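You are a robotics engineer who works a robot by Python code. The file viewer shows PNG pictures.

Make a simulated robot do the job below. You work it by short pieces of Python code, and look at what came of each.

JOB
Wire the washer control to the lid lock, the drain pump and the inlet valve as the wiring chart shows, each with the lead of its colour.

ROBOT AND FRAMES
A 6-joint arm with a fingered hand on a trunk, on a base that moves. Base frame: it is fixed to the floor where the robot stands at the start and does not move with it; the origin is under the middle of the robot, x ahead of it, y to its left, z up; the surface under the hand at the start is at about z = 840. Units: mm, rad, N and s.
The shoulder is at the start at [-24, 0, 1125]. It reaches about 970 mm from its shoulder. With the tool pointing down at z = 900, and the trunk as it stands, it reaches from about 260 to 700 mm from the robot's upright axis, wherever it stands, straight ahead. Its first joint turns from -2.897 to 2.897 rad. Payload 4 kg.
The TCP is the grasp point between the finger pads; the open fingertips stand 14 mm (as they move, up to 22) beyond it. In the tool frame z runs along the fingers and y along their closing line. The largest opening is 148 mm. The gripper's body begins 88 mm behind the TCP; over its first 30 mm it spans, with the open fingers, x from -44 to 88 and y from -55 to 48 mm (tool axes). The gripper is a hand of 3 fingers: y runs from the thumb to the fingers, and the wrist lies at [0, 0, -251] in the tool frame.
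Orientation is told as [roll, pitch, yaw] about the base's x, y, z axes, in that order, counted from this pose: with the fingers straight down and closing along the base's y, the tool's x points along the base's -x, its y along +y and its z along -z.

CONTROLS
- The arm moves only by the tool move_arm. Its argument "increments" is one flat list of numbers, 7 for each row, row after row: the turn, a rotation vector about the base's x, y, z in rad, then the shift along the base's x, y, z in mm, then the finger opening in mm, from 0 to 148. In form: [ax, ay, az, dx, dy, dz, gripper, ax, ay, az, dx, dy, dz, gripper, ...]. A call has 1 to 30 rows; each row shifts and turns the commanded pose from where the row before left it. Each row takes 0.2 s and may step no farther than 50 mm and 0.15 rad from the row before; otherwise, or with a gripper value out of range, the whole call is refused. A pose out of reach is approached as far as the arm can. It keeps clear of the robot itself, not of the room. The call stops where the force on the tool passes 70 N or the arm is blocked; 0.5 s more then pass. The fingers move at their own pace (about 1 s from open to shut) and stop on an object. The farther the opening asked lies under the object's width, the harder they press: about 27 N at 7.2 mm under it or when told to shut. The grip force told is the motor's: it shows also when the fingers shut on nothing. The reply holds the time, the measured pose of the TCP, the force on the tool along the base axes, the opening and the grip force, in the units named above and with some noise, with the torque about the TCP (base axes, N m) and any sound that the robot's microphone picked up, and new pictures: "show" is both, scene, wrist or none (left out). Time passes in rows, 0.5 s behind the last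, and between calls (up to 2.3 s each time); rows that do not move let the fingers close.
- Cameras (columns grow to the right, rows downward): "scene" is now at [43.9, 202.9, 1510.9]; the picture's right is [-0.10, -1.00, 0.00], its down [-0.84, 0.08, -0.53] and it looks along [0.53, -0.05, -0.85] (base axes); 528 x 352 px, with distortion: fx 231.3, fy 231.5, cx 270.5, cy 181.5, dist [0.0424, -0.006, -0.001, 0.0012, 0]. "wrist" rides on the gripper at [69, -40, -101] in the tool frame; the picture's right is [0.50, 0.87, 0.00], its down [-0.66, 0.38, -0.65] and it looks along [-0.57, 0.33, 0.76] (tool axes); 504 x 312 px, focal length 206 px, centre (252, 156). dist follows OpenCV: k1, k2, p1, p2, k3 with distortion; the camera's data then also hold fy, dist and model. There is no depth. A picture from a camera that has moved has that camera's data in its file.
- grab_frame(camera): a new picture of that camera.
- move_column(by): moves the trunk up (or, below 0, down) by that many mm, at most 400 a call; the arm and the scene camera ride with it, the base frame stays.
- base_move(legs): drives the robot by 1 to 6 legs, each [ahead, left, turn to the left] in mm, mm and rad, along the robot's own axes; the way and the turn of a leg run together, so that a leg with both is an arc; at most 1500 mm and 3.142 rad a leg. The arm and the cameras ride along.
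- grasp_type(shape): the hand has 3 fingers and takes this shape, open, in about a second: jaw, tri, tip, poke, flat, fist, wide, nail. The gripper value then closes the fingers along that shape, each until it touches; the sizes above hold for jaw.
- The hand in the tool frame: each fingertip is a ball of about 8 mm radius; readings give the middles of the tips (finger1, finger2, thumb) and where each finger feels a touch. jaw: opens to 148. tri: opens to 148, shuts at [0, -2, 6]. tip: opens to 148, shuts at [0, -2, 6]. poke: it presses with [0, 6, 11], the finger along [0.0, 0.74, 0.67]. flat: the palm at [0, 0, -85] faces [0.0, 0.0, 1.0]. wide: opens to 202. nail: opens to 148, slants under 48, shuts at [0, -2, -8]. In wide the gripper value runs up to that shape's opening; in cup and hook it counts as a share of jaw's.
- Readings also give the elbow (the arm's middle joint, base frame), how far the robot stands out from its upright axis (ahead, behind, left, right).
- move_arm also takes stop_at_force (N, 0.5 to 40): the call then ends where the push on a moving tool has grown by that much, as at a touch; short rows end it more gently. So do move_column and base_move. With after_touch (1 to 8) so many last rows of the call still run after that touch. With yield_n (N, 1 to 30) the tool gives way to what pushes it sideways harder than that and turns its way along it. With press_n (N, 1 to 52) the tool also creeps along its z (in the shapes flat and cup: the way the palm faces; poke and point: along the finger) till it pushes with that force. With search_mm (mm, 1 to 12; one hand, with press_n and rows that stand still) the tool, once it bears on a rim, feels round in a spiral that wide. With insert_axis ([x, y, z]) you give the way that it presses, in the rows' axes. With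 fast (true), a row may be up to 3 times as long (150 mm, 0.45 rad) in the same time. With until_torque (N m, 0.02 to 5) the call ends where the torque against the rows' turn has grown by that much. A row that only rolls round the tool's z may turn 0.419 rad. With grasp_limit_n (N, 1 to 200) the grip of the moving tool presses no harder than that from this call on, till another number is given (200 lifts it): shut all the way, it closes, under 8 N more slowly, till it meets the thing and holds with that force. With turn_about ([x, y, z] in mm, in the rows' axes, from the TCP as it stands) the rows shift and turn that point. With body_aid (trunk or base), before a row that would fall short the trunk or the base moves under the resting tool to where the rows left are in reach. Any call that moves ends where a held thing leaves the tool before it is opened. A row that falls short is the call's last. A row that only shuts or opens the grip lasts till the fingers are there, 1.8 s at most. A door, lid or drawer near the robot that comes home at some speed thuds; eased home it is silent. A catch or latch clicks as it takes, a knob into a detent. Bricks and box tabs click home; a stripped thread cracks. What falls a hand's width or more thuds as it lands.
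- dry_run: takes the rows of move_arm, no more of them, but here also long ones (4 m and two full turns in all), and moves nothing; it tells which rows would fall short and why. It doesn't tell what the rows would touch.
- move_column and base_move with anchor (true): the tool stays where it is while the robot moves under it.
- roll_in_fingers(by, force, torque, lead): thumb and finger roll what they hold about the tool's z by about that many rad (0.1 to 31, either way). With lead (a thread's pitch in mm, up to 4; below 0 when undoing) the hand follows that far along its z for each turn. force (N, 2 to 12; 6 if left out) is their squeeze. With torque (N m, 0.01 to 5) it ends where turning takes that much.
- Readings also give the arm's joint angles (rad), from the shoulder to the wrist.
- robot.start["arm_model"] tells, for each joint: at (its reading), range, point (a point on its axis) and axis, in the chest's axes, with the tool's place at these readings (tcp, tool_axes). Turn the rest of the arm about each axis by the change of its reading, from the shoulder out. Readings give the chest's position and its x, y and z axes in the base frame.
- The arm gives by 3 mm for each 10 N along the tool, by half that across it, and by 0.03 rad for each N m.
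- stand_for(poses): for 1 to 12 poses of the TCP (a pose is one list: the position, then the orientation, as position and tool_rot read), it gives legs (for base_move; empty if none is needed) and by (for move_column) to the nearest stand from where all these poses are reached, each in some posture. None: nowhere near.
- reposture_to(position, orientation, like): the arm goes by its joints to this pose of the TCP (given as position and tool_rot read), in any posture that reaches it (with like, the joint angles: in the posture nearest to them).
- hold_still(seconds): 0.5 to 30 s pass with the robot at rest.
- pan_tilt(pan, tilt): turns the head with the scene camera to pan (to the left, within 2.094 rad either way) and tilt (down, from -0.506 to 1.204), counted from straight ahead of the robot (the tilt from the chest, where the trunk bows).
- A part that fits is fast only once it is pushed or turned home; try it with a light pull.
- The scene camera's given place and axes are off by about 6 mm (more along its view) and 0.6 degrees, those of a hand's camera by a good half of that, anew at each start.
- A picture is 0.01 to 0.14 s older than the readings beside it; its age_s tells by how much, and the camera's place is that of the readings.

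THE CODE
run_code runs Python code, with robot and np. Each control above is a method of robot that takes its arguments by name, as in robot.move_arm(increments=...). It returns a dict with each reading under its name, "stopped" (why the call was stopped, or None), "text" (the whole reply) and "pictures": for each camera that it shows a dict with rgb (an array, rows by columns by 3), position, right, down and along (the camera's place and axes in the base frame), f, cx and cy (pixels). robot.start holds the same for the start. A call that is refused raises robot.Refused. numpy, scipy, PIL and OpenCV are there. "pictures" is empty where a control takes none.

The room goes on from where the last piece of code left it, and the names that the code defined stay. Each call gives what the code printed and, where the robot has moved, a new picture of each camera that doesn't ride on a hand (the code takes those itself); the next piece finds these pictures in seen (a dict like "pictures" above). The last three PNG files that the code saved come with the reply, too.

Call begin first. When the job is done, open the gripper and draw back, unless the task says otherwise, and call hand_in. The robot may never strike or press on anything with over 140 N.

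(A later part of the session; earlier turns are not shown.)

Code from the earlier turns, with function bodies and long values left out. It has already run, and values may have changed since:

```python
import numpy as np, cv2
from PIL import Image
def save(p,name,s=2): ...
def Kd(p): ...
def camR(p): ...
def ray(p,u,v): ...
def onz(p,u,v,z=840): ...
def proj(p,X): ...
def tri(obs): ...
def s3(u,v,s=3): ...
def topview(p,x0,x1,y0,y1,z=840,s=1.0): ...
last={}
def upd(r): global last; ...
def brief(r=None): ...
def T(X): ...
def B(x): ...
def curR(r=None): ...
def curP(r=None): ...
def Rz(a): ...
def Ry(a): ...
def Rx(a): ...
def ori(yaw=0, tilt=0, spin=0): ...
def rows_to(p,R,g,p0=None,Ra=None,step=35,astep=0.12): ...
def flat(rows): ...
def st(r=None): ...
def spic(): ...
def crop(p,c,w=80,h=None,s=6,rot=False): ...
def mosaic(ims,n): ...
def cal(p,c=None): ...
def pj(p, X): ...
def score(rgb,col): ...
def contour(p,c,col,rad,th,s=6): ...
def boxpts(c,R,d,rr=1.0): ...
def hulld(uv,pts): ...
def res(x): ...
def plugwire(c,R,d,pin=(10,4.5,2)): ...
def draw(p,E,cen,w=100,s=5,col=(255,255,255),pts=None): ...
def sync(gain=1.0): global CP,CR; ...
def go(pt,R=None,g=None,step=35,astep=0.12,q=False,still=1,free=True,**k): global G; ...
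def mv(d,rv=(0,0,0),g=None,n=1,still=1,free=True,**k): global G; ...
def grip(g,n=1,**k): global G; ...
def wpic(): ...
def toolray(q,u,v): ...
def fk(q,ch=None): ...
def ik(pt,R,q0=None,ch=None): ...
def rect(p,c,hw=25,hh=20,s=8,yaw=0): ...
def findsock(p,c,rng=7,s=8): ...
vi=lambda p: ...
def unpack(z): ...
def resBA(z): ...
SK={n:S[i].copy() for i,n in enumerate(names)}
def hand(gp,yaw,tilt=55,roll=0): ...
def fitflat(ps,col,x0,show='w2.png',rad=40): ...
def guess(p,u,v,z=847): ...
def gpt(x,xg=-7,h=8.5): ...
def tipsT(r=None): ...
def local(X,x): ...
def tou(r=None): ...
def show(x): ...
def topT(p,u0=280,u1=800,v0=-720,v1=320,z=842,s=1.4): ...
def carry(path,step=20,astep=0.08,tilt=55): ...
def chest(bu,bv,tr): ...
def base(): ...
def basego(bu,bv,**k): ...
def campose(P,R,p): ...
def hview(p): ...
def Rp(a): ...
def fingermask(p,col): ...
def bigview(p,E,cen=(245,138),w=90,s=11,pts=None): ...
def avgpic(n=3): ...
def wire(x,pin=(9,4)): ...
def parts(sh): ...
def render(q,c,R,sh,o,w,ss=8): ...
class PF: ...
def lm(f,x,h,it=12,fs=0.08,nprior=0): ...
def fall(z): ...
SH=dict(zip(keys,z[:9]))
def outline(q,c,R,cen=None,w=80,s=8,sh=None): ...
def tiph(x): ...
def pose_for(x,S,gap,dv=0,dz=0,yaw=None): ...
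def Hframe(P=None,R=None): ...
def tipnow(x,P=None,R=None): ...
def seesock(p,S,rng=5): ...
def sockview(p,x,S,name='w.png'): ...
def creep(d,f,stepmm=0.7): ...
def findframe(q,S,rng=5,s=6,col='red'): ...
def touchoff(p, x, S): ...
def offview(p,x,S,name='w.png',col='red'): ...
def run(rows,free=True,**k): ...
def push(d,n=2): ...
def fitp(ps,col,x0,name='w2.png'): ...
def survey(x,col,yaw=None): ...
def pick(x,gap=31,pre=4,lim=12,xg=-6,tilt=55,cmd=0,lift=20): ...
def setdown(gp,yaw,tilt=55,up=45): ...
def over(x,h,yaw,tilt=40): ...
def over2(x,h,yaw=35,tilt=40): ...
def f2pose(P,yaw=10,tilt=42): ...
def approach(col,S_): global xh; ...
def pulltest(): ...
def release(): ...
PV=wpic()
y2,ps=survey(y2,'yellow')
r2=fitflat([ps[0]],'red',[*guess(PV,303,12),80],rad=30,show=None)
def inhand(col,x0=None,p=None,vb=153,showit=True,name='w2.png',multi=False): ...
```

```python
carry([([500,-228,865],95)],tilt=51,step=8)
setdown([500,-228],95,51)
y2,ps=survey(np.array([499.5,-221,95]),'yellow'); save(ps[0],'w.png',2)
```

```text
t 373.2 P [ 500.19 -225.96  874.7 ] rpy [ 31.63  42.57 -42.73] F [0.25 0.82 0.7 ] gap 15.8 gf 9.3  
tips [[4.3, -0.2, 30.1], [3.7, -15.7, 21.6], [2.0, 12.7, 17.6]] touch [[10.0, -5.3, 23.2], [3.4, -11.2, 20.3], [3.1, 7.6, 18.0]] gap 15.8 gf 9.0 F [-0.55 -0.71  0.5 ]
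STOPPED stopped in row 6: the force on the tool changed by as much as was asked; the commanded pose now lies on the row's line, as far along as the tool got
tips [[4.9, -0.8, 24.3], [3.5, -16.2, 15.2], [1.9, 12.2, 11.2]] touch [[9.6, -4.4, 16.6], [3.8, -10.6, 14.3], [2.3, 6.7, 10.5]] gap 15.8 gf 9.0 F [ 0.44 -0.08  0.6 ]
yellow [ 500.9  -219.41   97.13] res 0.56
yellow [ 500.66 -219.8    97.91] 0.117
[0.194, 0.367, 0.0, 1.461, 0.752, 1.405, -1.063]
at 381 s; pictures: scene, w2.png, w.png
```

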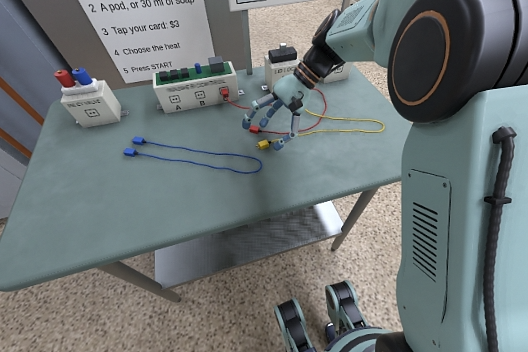

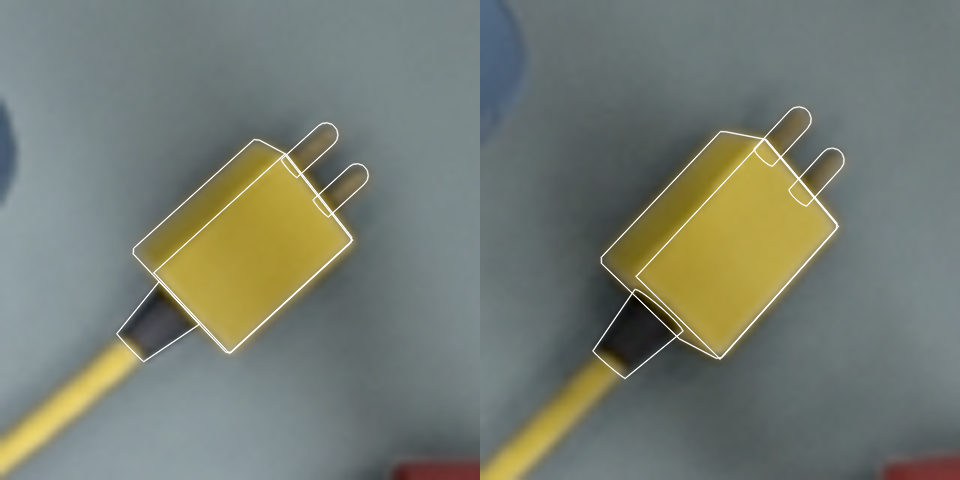

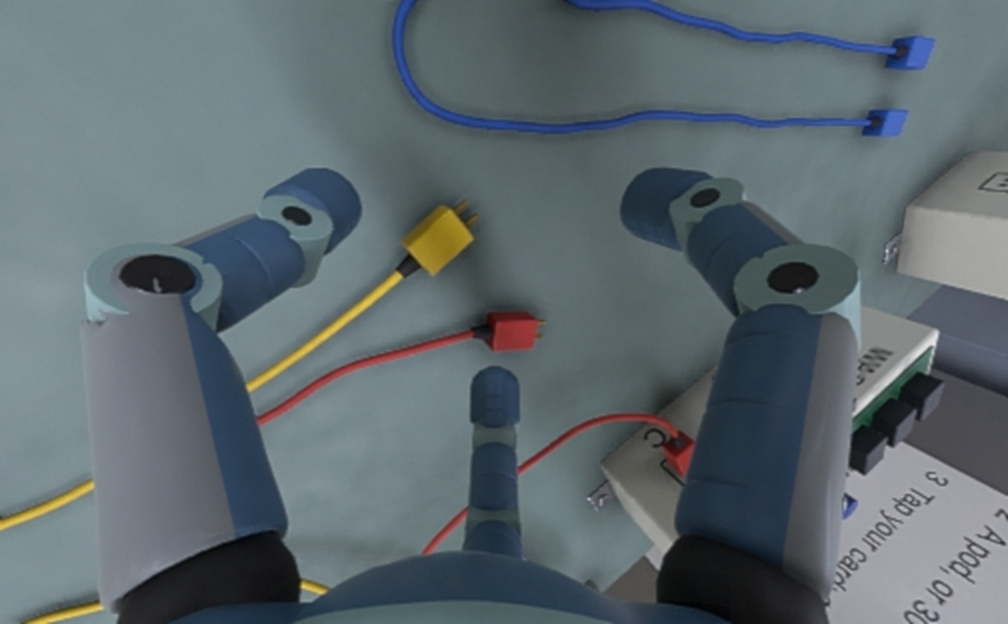

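```python
def pick2(x,gap=31,lim=12,xg=-6.5,tilt=55,lift=20,roll=2):
    H=lambda h:hand(gpt(x,xg,h=h),x[2],tilt,roll)
    go(*H(40),g=gap,q=True,grasp_limit_n=6); go(*H(26),q=True)
    go(*H(15),step=4,q=True,stop_at_force=3); show(x); pa=wpic()
    if last['stopped']: raise RuntimeError('early touch')
    mv([0,0,-10],n=10,still=0,stop_at_force=4,free=False); mv([0,0,-0.8],still=2,free=False); show(x)
    grip(0,2,grasp_limit_n=6); show(x); pb=wpic()
    grip(0,3,grasp_limit_n=lim); show(x)
    mv([0,0,lift],n=4,still=2); show(x); pc=wpic(); print(last['fingertips'])
    Image.fromarray(np.hstack([crop(p,(245,140),110,s=5) for p in (pa,pb,pc)])).save('w.png')
    return pa,pb,pc
PK=pick2(y2); xh=inhand('yellow',[9,0,-4,1,2,0],multi=True)
```

```text
tips [[14.2, 0.5, 42.0], [-6.3, -19.3, 11.7], [-7.0, 21.9, 13.5]] touch [None, None, None] gap 31.0 gf 0.0 F [0.01 1.5  0.4 ]
STOPPED stopped in row 7: the force on the tool changed by as much as was asked; the commanded pose now lies on the row's line, as far along as the tool got
tips [[13.4, 0.6, 37.6], [-6.4, -19.0, 8.4], [-7.4, 21.0, 9.9]] touch [None, [-6.8, -21.7, -0.4], [-2.9, 20.3, -0.2]] gap 31.1 gf 0.0 F [-0.25  0.94  4.85]
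tips [[7.3, -0.0, 26.9], [-6.5, -16.3, 9.6], [-5.3, 16.3, 9.2]] touch [None, [-4.9, -13.4, 5.1], [-2.9, 11.4, 5.5]] gap 15.7 gf 0.0 F [-0.06  0.1   2.4 ]
tips [[1.7, 0.9, 21.2], [-4.5, -13.3, 10.8], [-5.4, 14.6, 10.9]] touch [[4.9, -2.0, 14.8], [-4.6, -8.4, 9.7], [-5.1, 8.4, 10.9]] gap 11.5 gf 8.2 F [-0.09  0.33  1.63]
STOPPED stopped in row 6: the held thing left the tool; the commanded pose is now the measured one
tips [[-1.3, 0.1, 37.1], [-3.8, -11.2, 31.2], [-3.7, 11.4, 30.8]] touch [None, None, None] gap 2.5 gf 0.1 F [-0.59  0.5  -0.37]
[[0.5, 1.1, 4.6], [-10.5, 8.0, 5.7], [0.1, -11.9, 6.5]]
   [13.11 -2.08 -9.32  9.59 -9.9  -7.73] 0.86
   [ 6.36 -1.1  -3.74 -6.46 15.81  9.86] 1.284
   [10.92 -2.45 -6.52  0.42 -5.12 -0.47] 1.099
   [ 7.92 -1.43 -5.75 -3.67  5.87  7.19] 1.158
   [ 14.37  -1.34  -9.39   9.03  -5.78 -12.53] 0.666
inhand [ 14.37  -1.34  -9.39   9.03  -5.78 -12.53] tip [36.18  2.12 -7.16] pinch in plug [-10.19  -0.67  13.45] res 0.666
at 390 s; pictures: scene, w.png, w2.png
```

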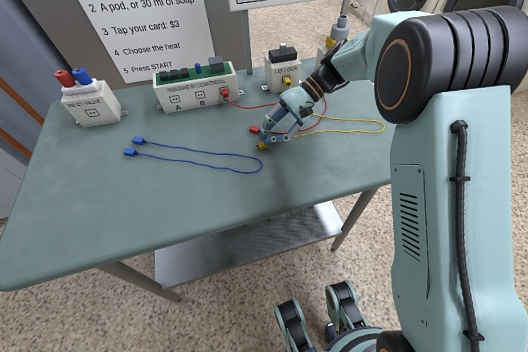

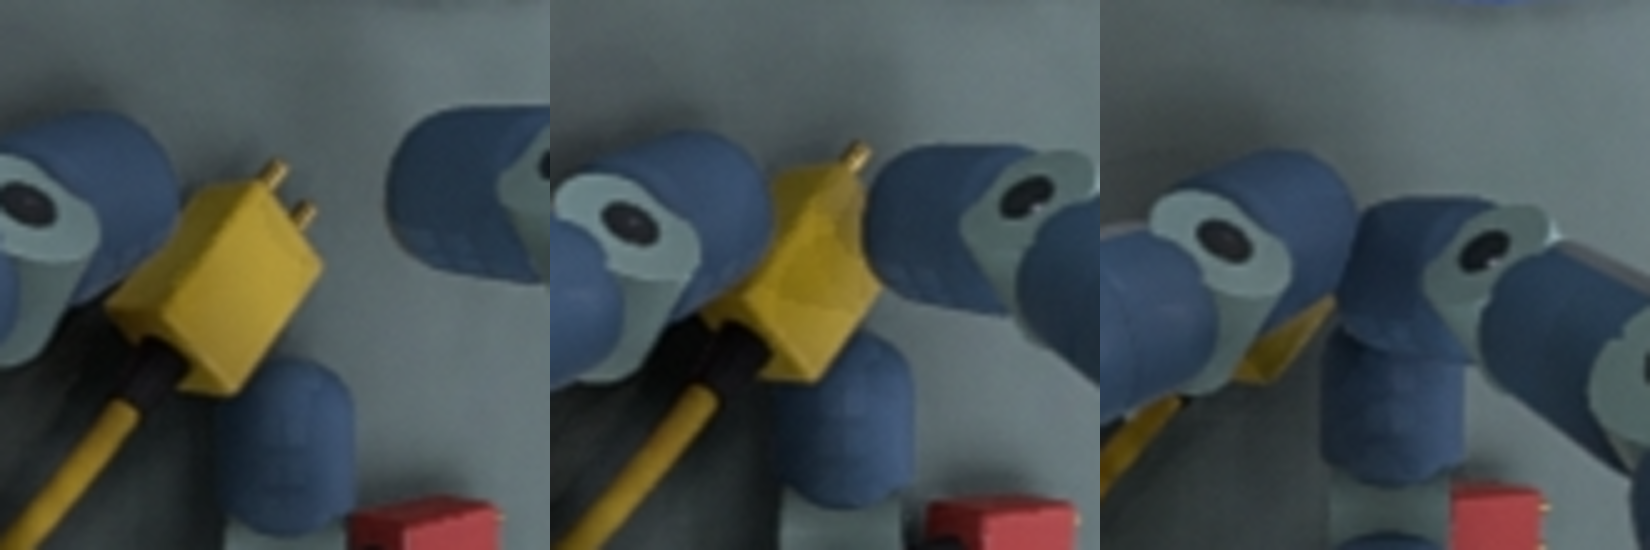

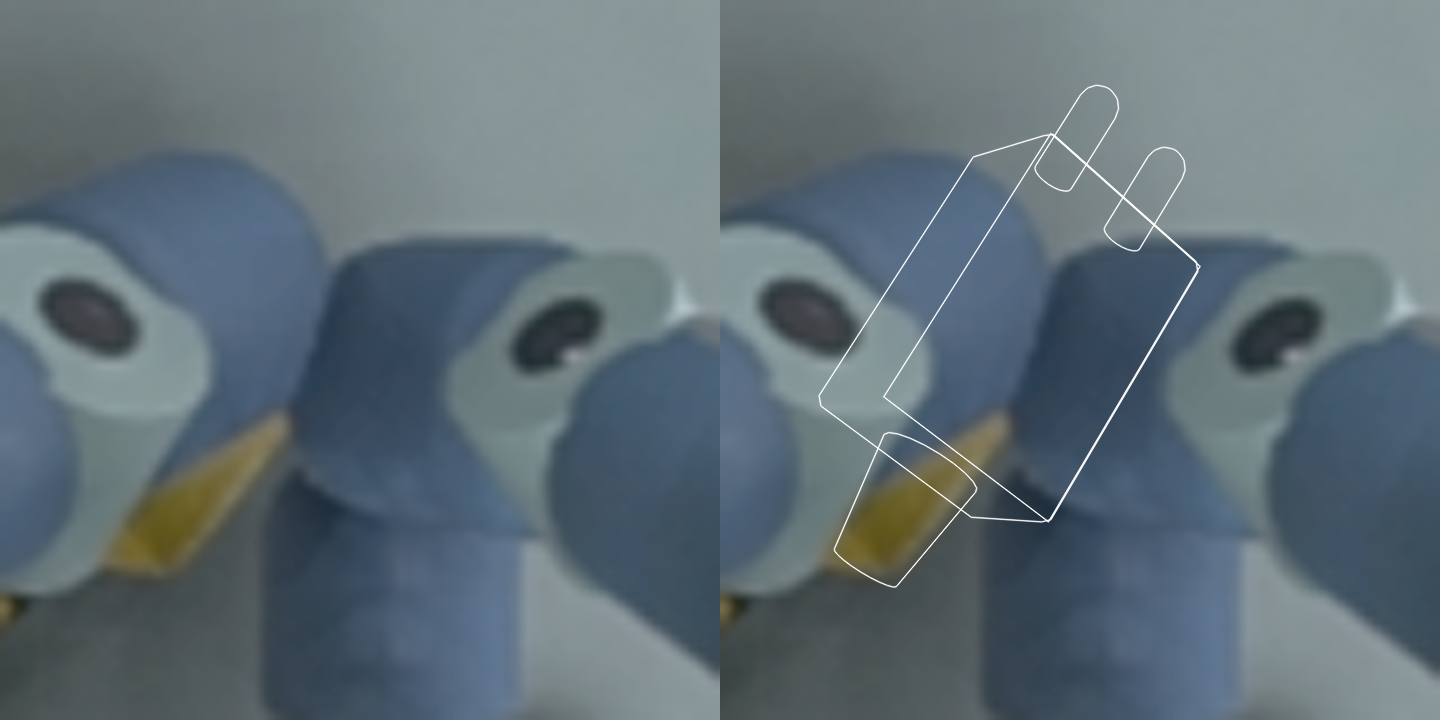

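```python
grip(34,2,grasp_limit_n=6); mv([0,0,25],n=3); sync()
y2,ps=survey(y2,'yellow'); save(ps[0],'w.png',2)
```

```text
yellow [ 500.38 -219.7    95.8 ] res 0.57
yellow [ 500.11 -220.13   96.41] 0.117
[0.185, 0.389, 0.0, 1.419, 0.737, 1.438, -1.073]
at 394 s; pictures: scene, w2.png, w.png
```

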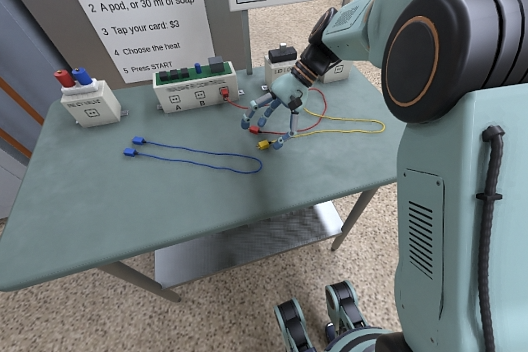

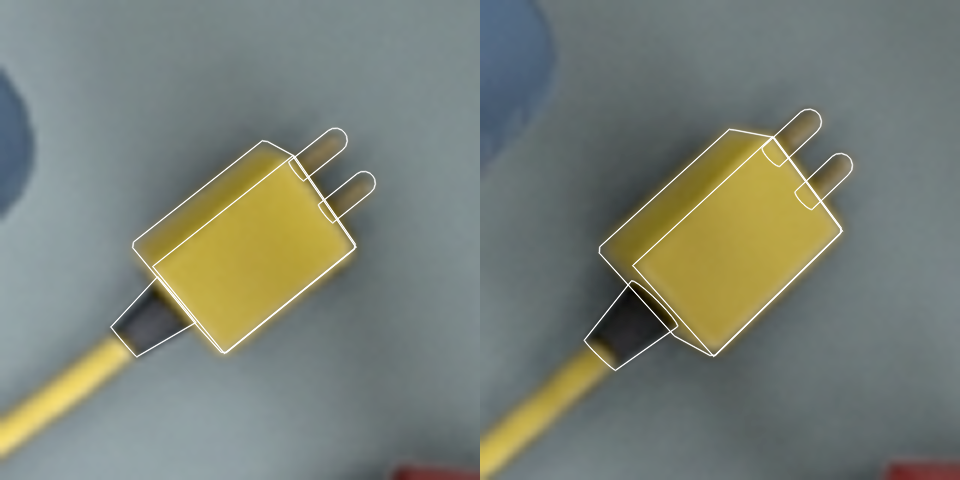

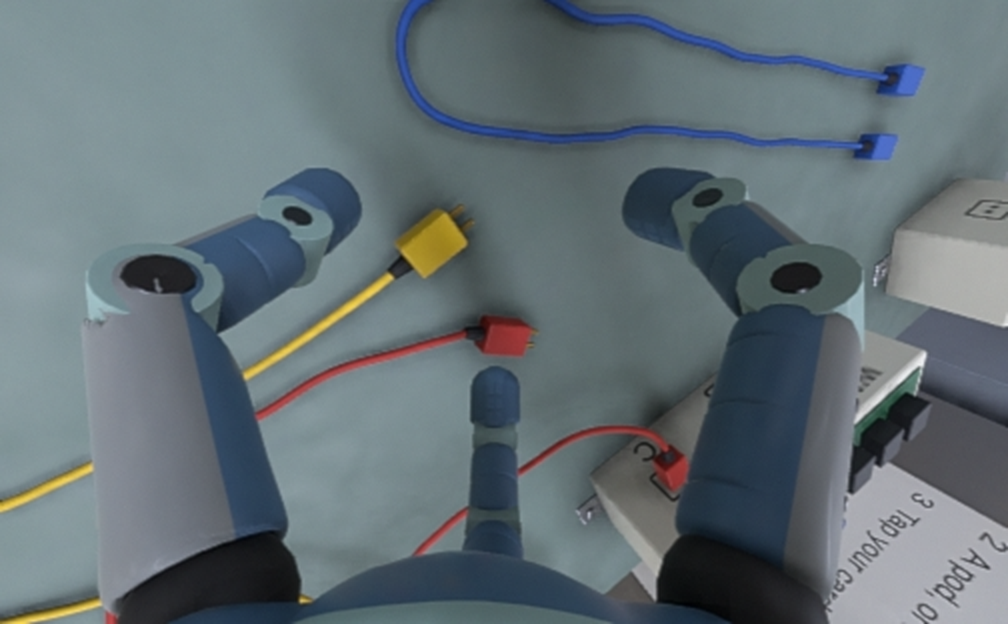

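```python
def pick3(x,gap=31,lim=11,xg=-6,tilt=55,roll=2.5,pre=0.8):
    H=lambda h:hand(gpt(x,xg,h=h),x[2],tilt,roll)
    go(*H(40),g=gap,q=True,grasp_limit_n=6); go(*H(26),q=True)
    go(*H(15),step=4,q=True,stop_at_force=3); show(x); pa=wpic()
    if last['stopped']: raise RuntimeError('early touch')
    mv([0,0,-10],n=10,still=0,stop_at_force=4,free=False); mv([0,0,-pre],still=2,free=False); show(x)
    grip(22,3,grasp_limit_n=6); show(x)
    grip(17,3,grasp_limit_n=6); show(x); pb=wpic()
    mv([0,0,4],n=2,still=1,free=False)
    grip(0,3,grasp_limit_n=lim); show(x)
    mv([0,0,8],n=3,still=4); show(x); pc=wpic(); print(last['fingertips'])
    Image.fromarray(np.hstack([crop(p,(245,140),110,s=5) for p in (pa,pb,pc)])).save('w.png')
    return pa,pb,pc
PK=pick3(y2); xh=inhand('yellow',[9,0,-3,1,0,0],multi=True)
```

```text
tips [[13.0, -0.2, 40.4], [-7.0, -18.8, 10.7], [-6.8, 21.1, 12.6]] touch [None, None, None] gap 30.5 gf 0.1 F [-0.73  0.69 -1.2 ]
STOPPED stopped in row 6: the force on the tool changed by as much as was asked; the commanded pose now lies on the row's line, as far along as the tool got
tips [[12.2, -1.2, 38.4], [-6.9, -19.7, 9.5], [-7.8, 20.2, 9.6]] touch [None, [-6.5, -22.2, 0.3], None] gap 31.2 gf 0.0 F [ 0.03 -0.11  2.9 ]
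tips [[7.4, 0.7, 34.6], [-7.1, -14.3, 12.4], [-7.6, 18.2, 11.6]] touch [None, [-7.2, -6.6, 11.5], [-8.5, 11.2, 12.7]] gap 26.1 gf 2.8 F [0.1  0.07 0.99]
tips [[6.7, 0.2, 32.7], [-6.2, -13.0, 11.7], [-7.4, 17.3, 12.4]] touch [None, [-7.0, -5.3, 12.3], [-7.4, 11.6, 11.7]] gap 23.1 gf 2.9 F [0.12 0.07 0.36]
tips [[2.8, -2.1, 31.5], [-6.5, -15.6, 15.6], [-7.6, 14.8, 15.3]] touch [None, [-6.6, -9.6, 14.5], [-7.9, 7.9, 14.8]] gap 21.4 gf 5.0 F [ 0.06 -0.11 -0.12]
tips [[5.6, -1.8, 39.3], [-3.7, -15.2, 23.4], [-4.8, 15.1, 23.1]] touch [None, [-2.9, -8.0, 22.6], [-4.3, 8.6, 23.1]] gap 21.4 gf 4.8 F [-0.21 -0.05 -0.13]
[[9.3, 6.5, 3.5], [-13.2, 9.9, 4.6], [0.1, -17.4, 4.7]]
   [ 9.38 -0.47 -2.95  1.42  0.4  -4.26] 0.971
   [ 9.55 -0.63 -2.93  1.35 -0.19 -5.17] 0.97
   [ 9.58 -0.64 -2.95  1.36 -0.29 -4.98] 0.973
   [ 9.53 -0.66 -3.08  1.31  0.14 -5.  ] 0.968
   [ 9.55 -0.63 -3.87  1.67  2.1  -1.62] 1.0
inhand [ 9.53 -0.66 -3.08  1.31  0.14 -5.  ] tip [31.72 -0.15 -3.14] pinch in plug [-9.22  0.4   5.04] res 0.968
at 405 s; pictures: scene, w.png, w2.png
```

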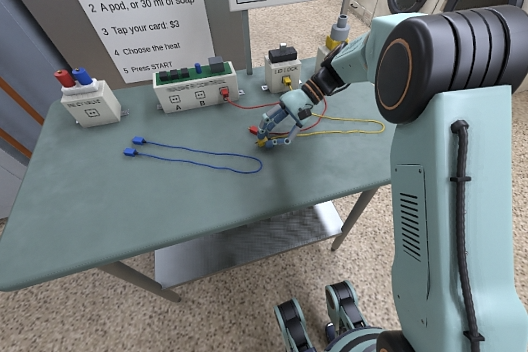

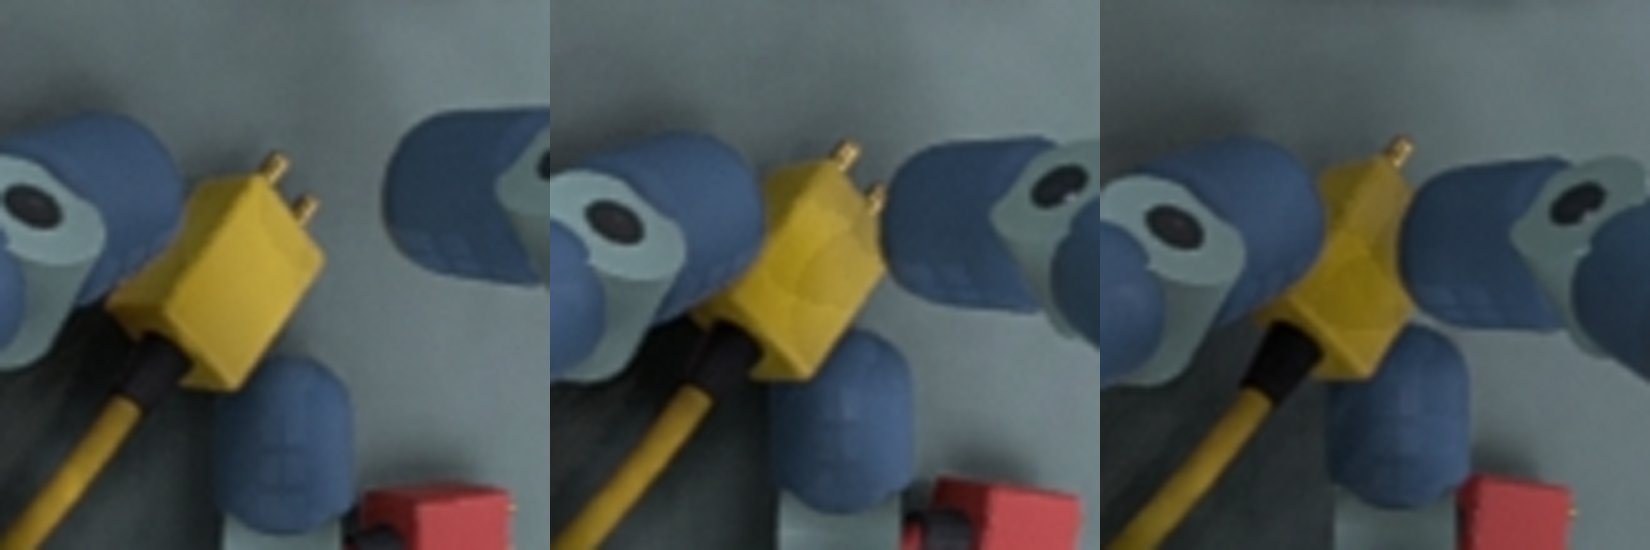

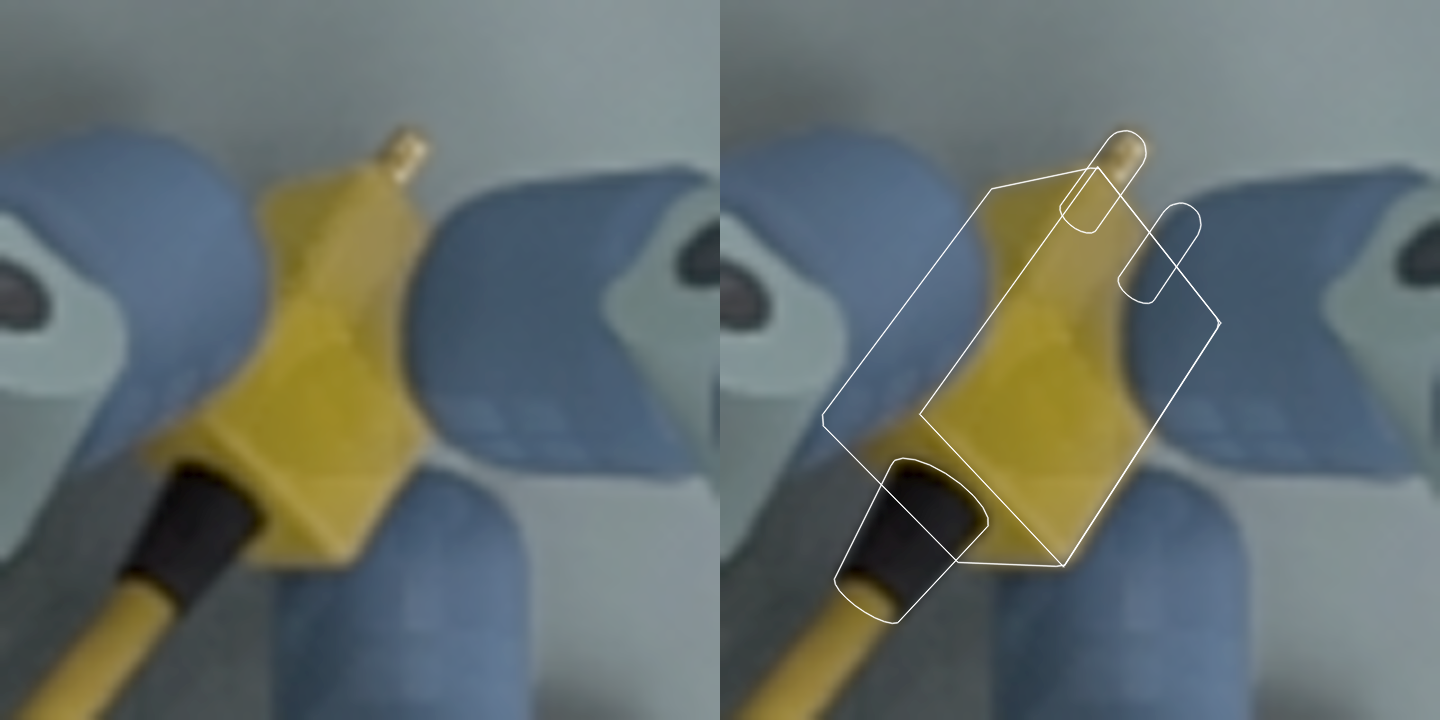

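```python
for lim in (9,12):
    grip(0,4,grasp_limit_n=lim); show(y2)
r=upd(robot.hold_still(seconds=2)); show(y2); print(last['fingertips'])
```

```text
tips [[6.7, -1.2, 41.0], [-4.6, -15.0, 22.2], [-3.7, 16.1, 21.9]] touch [None, [-4.0, -9.3, 23.3], [-3.8, 9.2, 22.1]] gap 20.3 gf 4.0 F [-0.15 -0.08 -0.18]
tips [[4.0, -1.1, 38.9], [-4.6, -15.0, 22.2], [-4.6, 13.9, 22.9]] touch [None, [-3.7, -8.9, 22.7], [-4.6, 8.7, 22.9]] gap 20.1 gf 5.4 F [ 0.12 -0.09 -0.54]
tips [[4.0, -1.1, 38.9], [-4.6, -15.0, 22.2], [-4.6, 13.9, 22.9]] touch [None, [-3.7, -8.4, 22.9], [-5.1, 9.3, 21.9]] gap 20.1 gf 5.5 F [ 0.16 -0.12 -0.16]
[[8.5, 5.3, 2.4], [-14.4, 9.0, 4.6], [-0.5, -16.3, 4.9]]
at 408 s; pictures: scene
```

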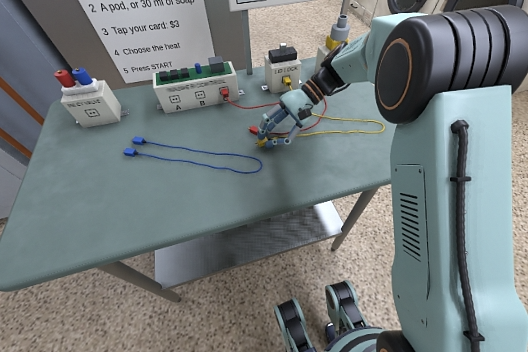

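```python
for g_,lim in ((14,12),(10,12)):
    grip(g_,4,grasp_limit_n=lim); show(y2)
print(last['fingertips']); xh=inhand('yellow',xh)
```

```text
tips [[4.0, -1.1, 38.9], [-4.6, -15.0, 22.2], [-4.6, 13.9, 22.9]] touch [None, [-4.1, -8.6, 22.3], [-4.4, 9.0, 21.8]] gap 20.1 gf 5.3 F [ 0.06 -0.18  0.01]
tips [[3.8, -1.1, 38.9], [-3.4, -15.4, 21.8], [-4.8, 13.9, 22.9]] touch [None, [-3.5, -10.0, 22.4], [-4.3, 8.4, 23.6]] gap 18.6 gf 5.3 F [ 0.36  0.21 -0.4 ]
[[8.5, 5.3, 2.4], [-14.3, 9.6, 5.9], [-0.5, -16.3, 4.9]]
inhand [10.   -0.99 -3.57  1.07  0.55 -3.5 ] tip [32.18 -0.58 -3.78] pinch in plug [-9.42  0.09  4.55] res 1.01
at 410 s; pictures: scene, w2.png
```

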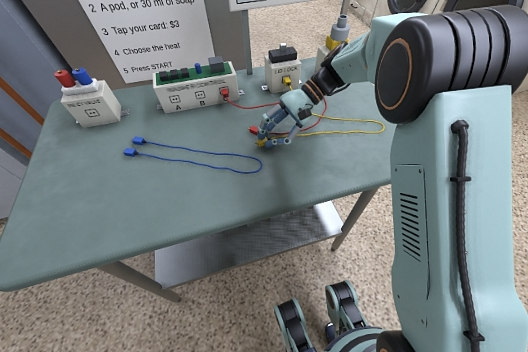

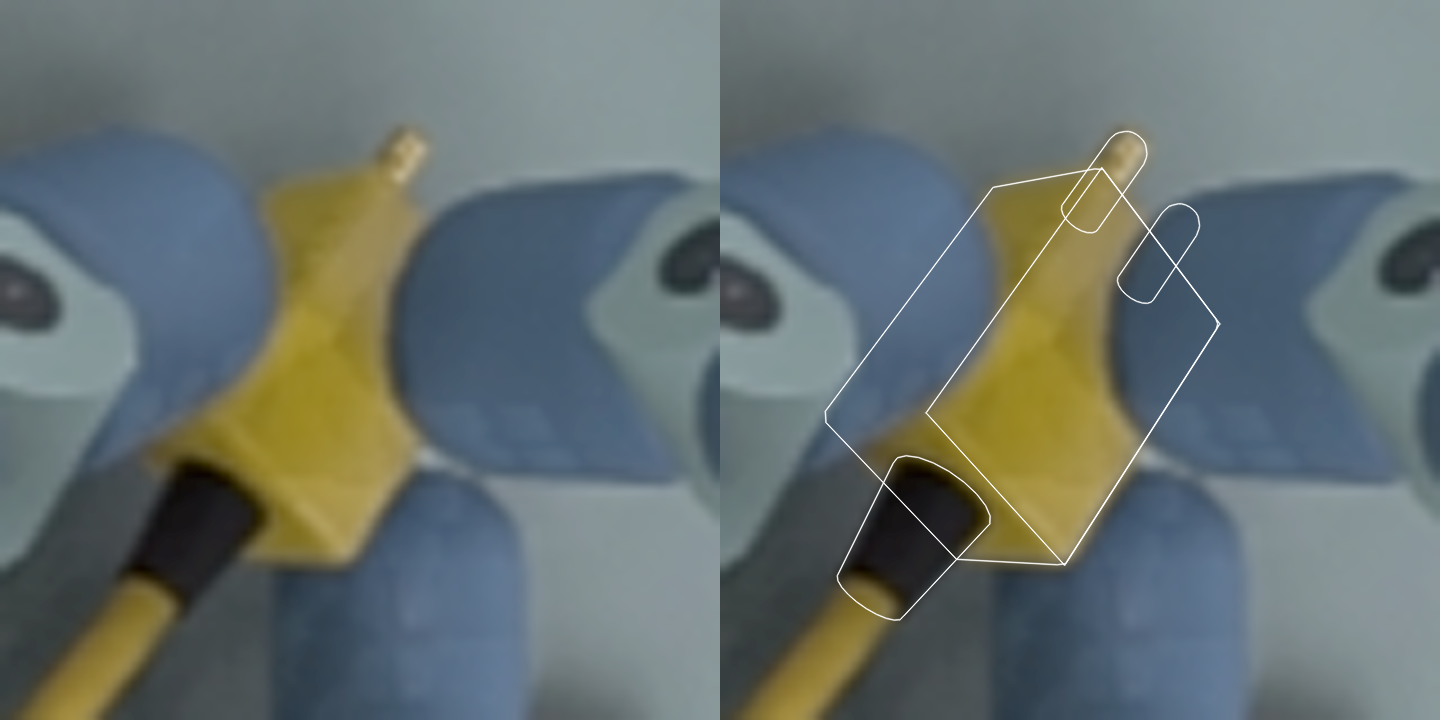

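```python
mv([0,0,-14],n=10,still=0,stop_at_force=1.5,free=False); mv([0,0,2],still=0,free=False); grip(34,2,grasp_limit_n=6); mv([0,0,25],n=3); sync()
y2,ps=survey(y2,'yellow')
def pick4(x,gap=31,lim=12,xg=-4.5,tilt=55,roll=2,pre=0.3):
    H=lambda h:hand(gpt(x,xg,h=h),x[2],tilt,roll)
    go(*H(40),g=gap,q=True,grasp_limit_n=6); go(*H(26),q=True)
    go(*H(15),step=4,q=True,stop_at_force=3); show(x); pa=wpic()
    if last['stopped']: raise RuntimeError('early touch')
    mv([0,0,-10],n=10,still=0,stop_at_force=4,free=False); mv([0,0,-pre],still=2,free=False); show(x)
    grip(17,3,grasp_limit_n=6); show(x); pb=wpic()
    grip(0,3,grasp_limit_n=lim); show(x)
    mv([0,0,10],n=3,still=4); show(x); pc=wpic(); print(last['fingertips'])
    Image.fromarray(np.hstack([crop(p,(245,140),110,s=5) for p in (pa,pb,pc)])).save('w.png')
    return pa,pb,pc
PK=pick4(y2); xh=inhand('yellow',[7.5,0,-3,1,0,-2],multi=True)
```

```text
STOPPED stopped in row 10: the force on the tool changed by as much as was asked; the commanded pose now lies on the row's line, as far along as the tool got
yellow [ 499.37 -215.18   96.61] res 0.77
yellow [ 498.88 -215.71   98.22] 0.122
[0.19, 0.377, 0.0, 1.45, 0.749, 1.412, -1.073]
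tips [[15.5, -0.2, 41.5], [-5.2, -18.7, 11.4], [-5.2, 20.8, 12.8]] touch [None, None, None] gap 30.2 gf 0.1 F [ 0.72 -0.05 -0.5 ]
STOPPED stopped in row 7: the force on the tool changed by as much as was asked; the commanded pose now lies on the row's line, as far along as the tool got
tips [[14.6, 0.3, 37.8], [-5.6, -18.6, 8.6], [-6.2, 21.2, 10.2]] touch [None, [-5.6, -21.9, 0.2], None] gap 29.1 gf 0.0 F [-0.28  0.14  3.02]
tips [[4.6, -0.7, 28.8], [-2.1, -14.7, 12.7], [-3.4, 14.7, 11.5]] touch [None, [-2.4, -8.6, 12.1], [-2.9, 8.4, 12.2]] gap 20.7 gf 6.3 F [-0.07 -0.21  0.78]
tips [[-1.4, -0.5, 24.2], [-1.6, -15.0, 13.2], [-3.6, 13.2, 11.4]] touch [[4.3, -4.6, 16.6], [-2.7, -9.8, 13.3], [-3.4, 7.4, 12.2]] gap 18.3 gf 12.0 F [-0.04  0.41 -0.06]
tips [[-2.4, -0.8, 34.7], [-3.7, -13.9, 23.5], [-4.3, 13.7, 22.7]] touch [[3.7, -4.4, 27.8], [-3.9, -8.8, 23.1], [-4.2, 9.4, 23.6]] gap 18.4 gf 11.6 F [-0.08 -0.   -0.17]
[[2.2, 1.9, -0.5], [-12.8, 8.9, 4.6], [-0.6, -15.9, 5.1]]
   [ 5.51 -0.61 -2.55  3.23 -2.1  -6.28] 1.476
   [ 5.76 -1.3  -1.35  1.78 -7.42 -8.13] 1.55
   [ 5.6  -0.92 -2.16  2.85 -4.24  3.08] 1.467
   [ 5.42 -0.91 -2.74  2.19 -1.34 -4.61] 1.461
   [ 5.78 -0.43 -3.81  5.35 -0.76 -5.2 ] 1.447
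inhand [ 5.78 -0.43 -3.81  5.35 -0.76 -5.2 ] tip [27.88  1.64 -3.51] pinch in plug [-5.21  0.09  5.71] res 1.447
at 427 s; pictures: scene, w.png, w2.png
```

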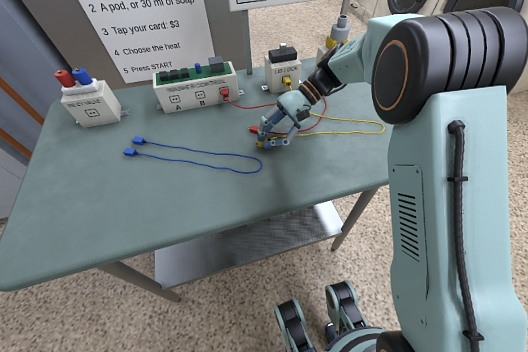

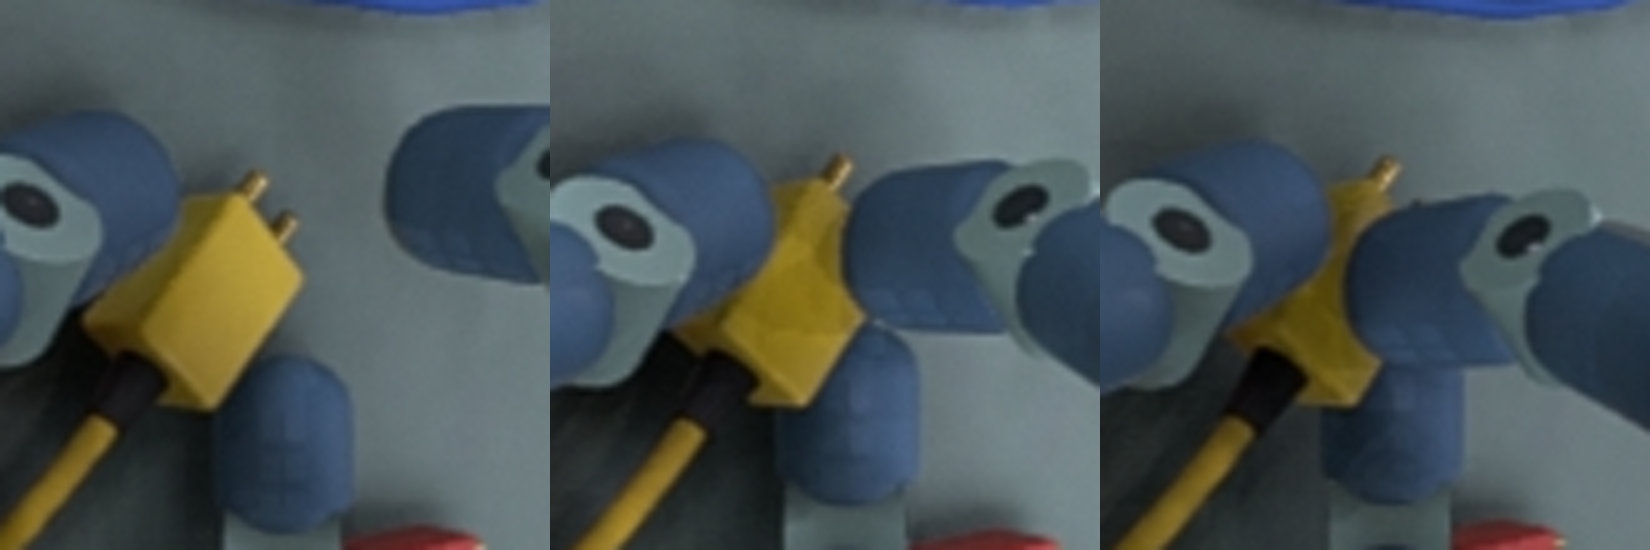

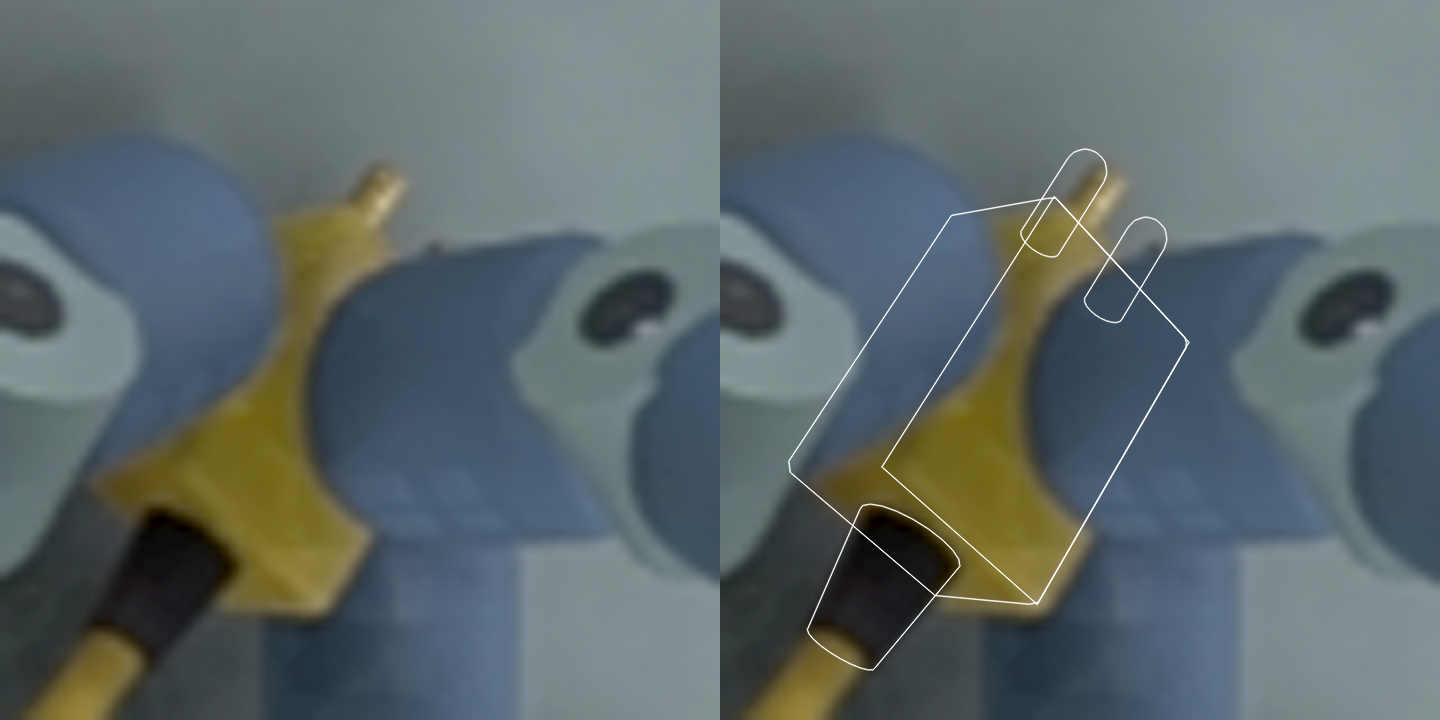

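```python
path=[([510,-225,920],92,55),([580,-215,1010],75,55),([665,-150,1060],45,55),([670,-60,1010],15,50),([660,-15,930],0,50),([660,-10,890],0,55)]
q=None
for gp,yaw,tl in path:
    q,e,m=ik(*hand(gp,yaw,tl),q); print(q,e,m)
carry(path[:2],step=15); print(last.get('touch'))
carry(path[2:3],step=15); print(last.get('touch'))
s_=spic(); save(s_,'s.png',3); save(wpic(),'w.png',2)
```

```text
[ 0.27  0.41  0.    1.43  0.95  1.54 -1.1 ] 0.0 1.54
[ 0.24  0.36  0.    1.25  1.03  1.42 -0.73] 0.0 1.42
[ 0.01  0.27  0.    1.23  0.89  0.85 -0.17] 0.0 0.85
[-0.38  0.28  0.    1.33 -0.31  0.45  1.33] 0.0 0.43
[-0.54  0.42  0.    1.37 -1.03  0.56  2.26] 0.0 0.45
[-0.55  0.45  0.    1.49 -1.45  0.51  2.7 ] 0.0 0.51
t 430.6 P [ 580.56 -212.38 1020.3 ] rpy [ 35.52  45.15 -60.09] F [ 0.04 -0.28  0.2 ] gap 18.4 gf 11.8  
[[-4.3, 4.9, 7.2], [-10.6, 4.2, 5.9], [-1.8, -12.5, 5.5]]
t 432.8 P [ 666.24 -150.37 1070.9 ] rpy [ 35.35  45.09 -89.77] F [ 0.36 -0.52  0.3 ] gap 18.4 gf 11.9  
[[-3.4, 4.3, 6.6], [-10.8, 3.5, 5.4], [-2.4, -11.3, 5.5]]
at 433 s; pictures: scene, s.png, w.png
```

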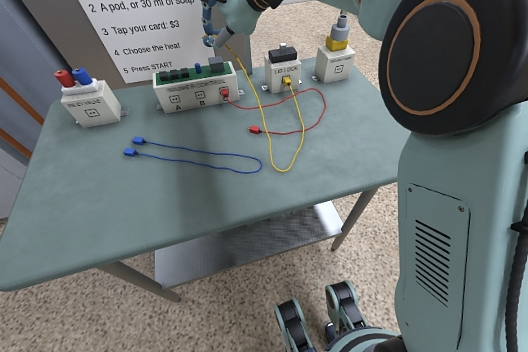

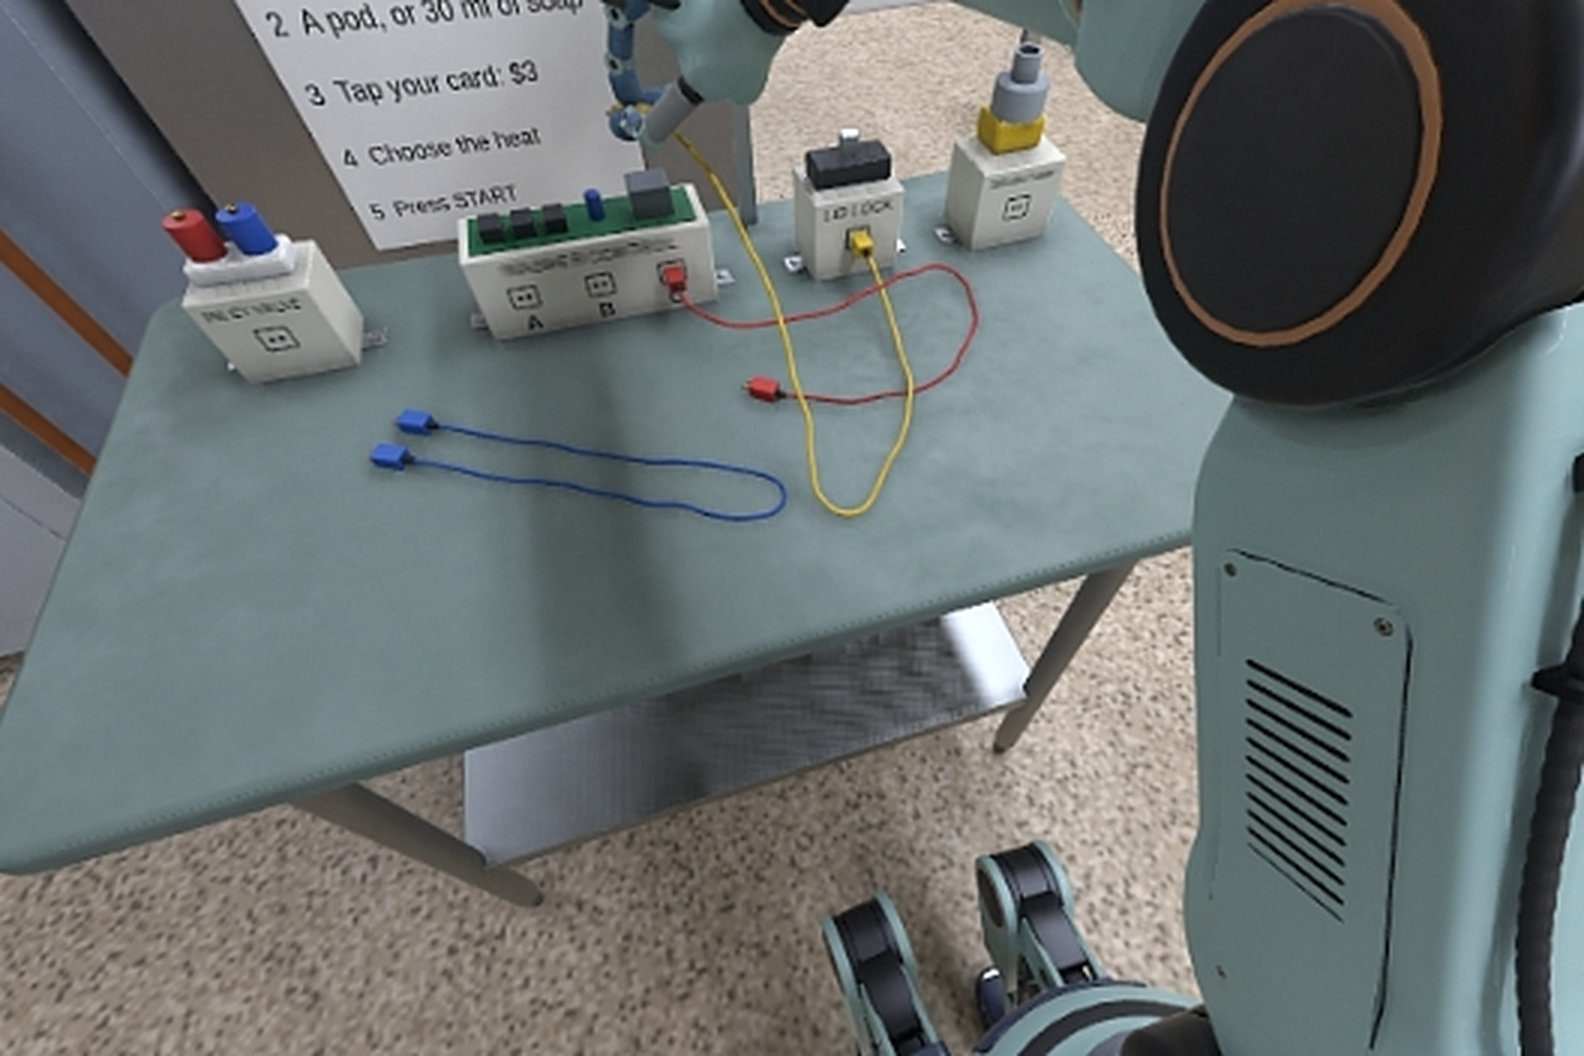

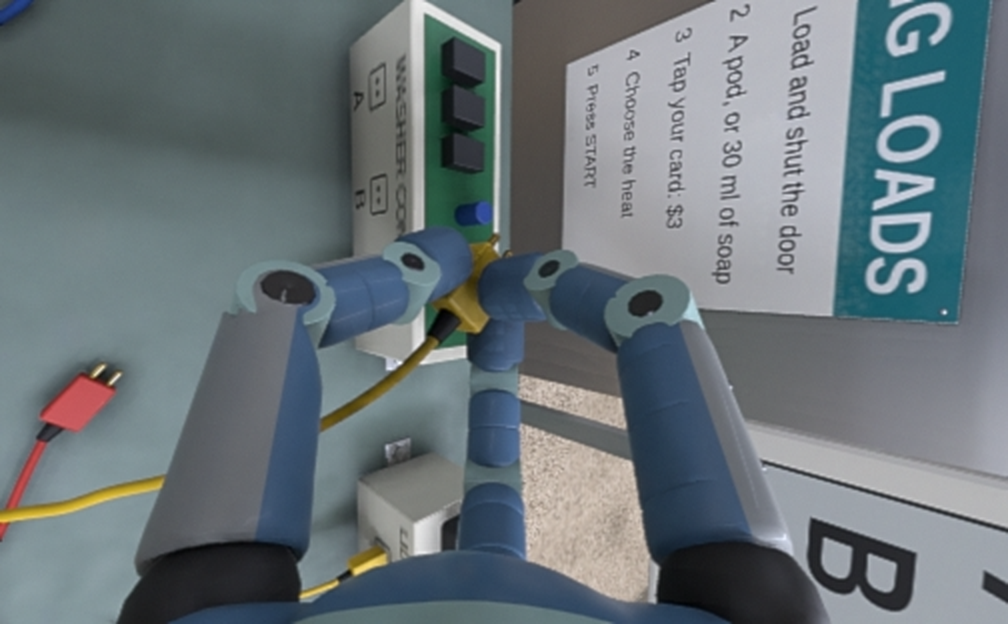

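```python
carry(path[3:],step=15,astep=.07); print(last.get('touch'),last['joint angles'])
p=avgpic(); xh=inhand('yellow',[6,-0.5,-3,2,0,-3],p,multi=True); save(p,'w.png',2)
S_=seesock(p,SK['A']+[2,-1.5,0])
```

```text
t 436.9 P [662.2   -9.45 901.6 ] rpy [  35.29   45.09 -134.97] F [-0.46  0.22 -0.1 ] gap 18.3 gf 11.9  
[None, [-11.5, 4.5, 5.1], [-1.7, -12.3, 5.1]] [-0.55, 0.454, 0.0, 1.485, -1.435, 0.508, 2.69]
   [ 5.5  -1.15 -3.69  1.93 -3.76  4.06] 1.239
   [ 5.51 -1.22 -3.75  2.02 -3.96  4.01] 1.237
   [ 5.31 -0.86 -3.3   1.28 -2.56  5.58] 1.249
   [ 5.45 -1.12 -3.63  2.   -3.9   4.3 ] 1.235
   [ 5.48 -1.2  -3.73  1.96 -3.91  3.25] 1.235
inhand [ 5.48 -1.2  -3.73  1.96 -3.91  3.25] tip [27.61 -0.44 -2.22] pinch in plug [-4.87  1.36  5.36] res 1.235
socket seen [730.97 -11.97 884.63] 0.98
at 437 s; pictures: scene, w2.png, w.png
```

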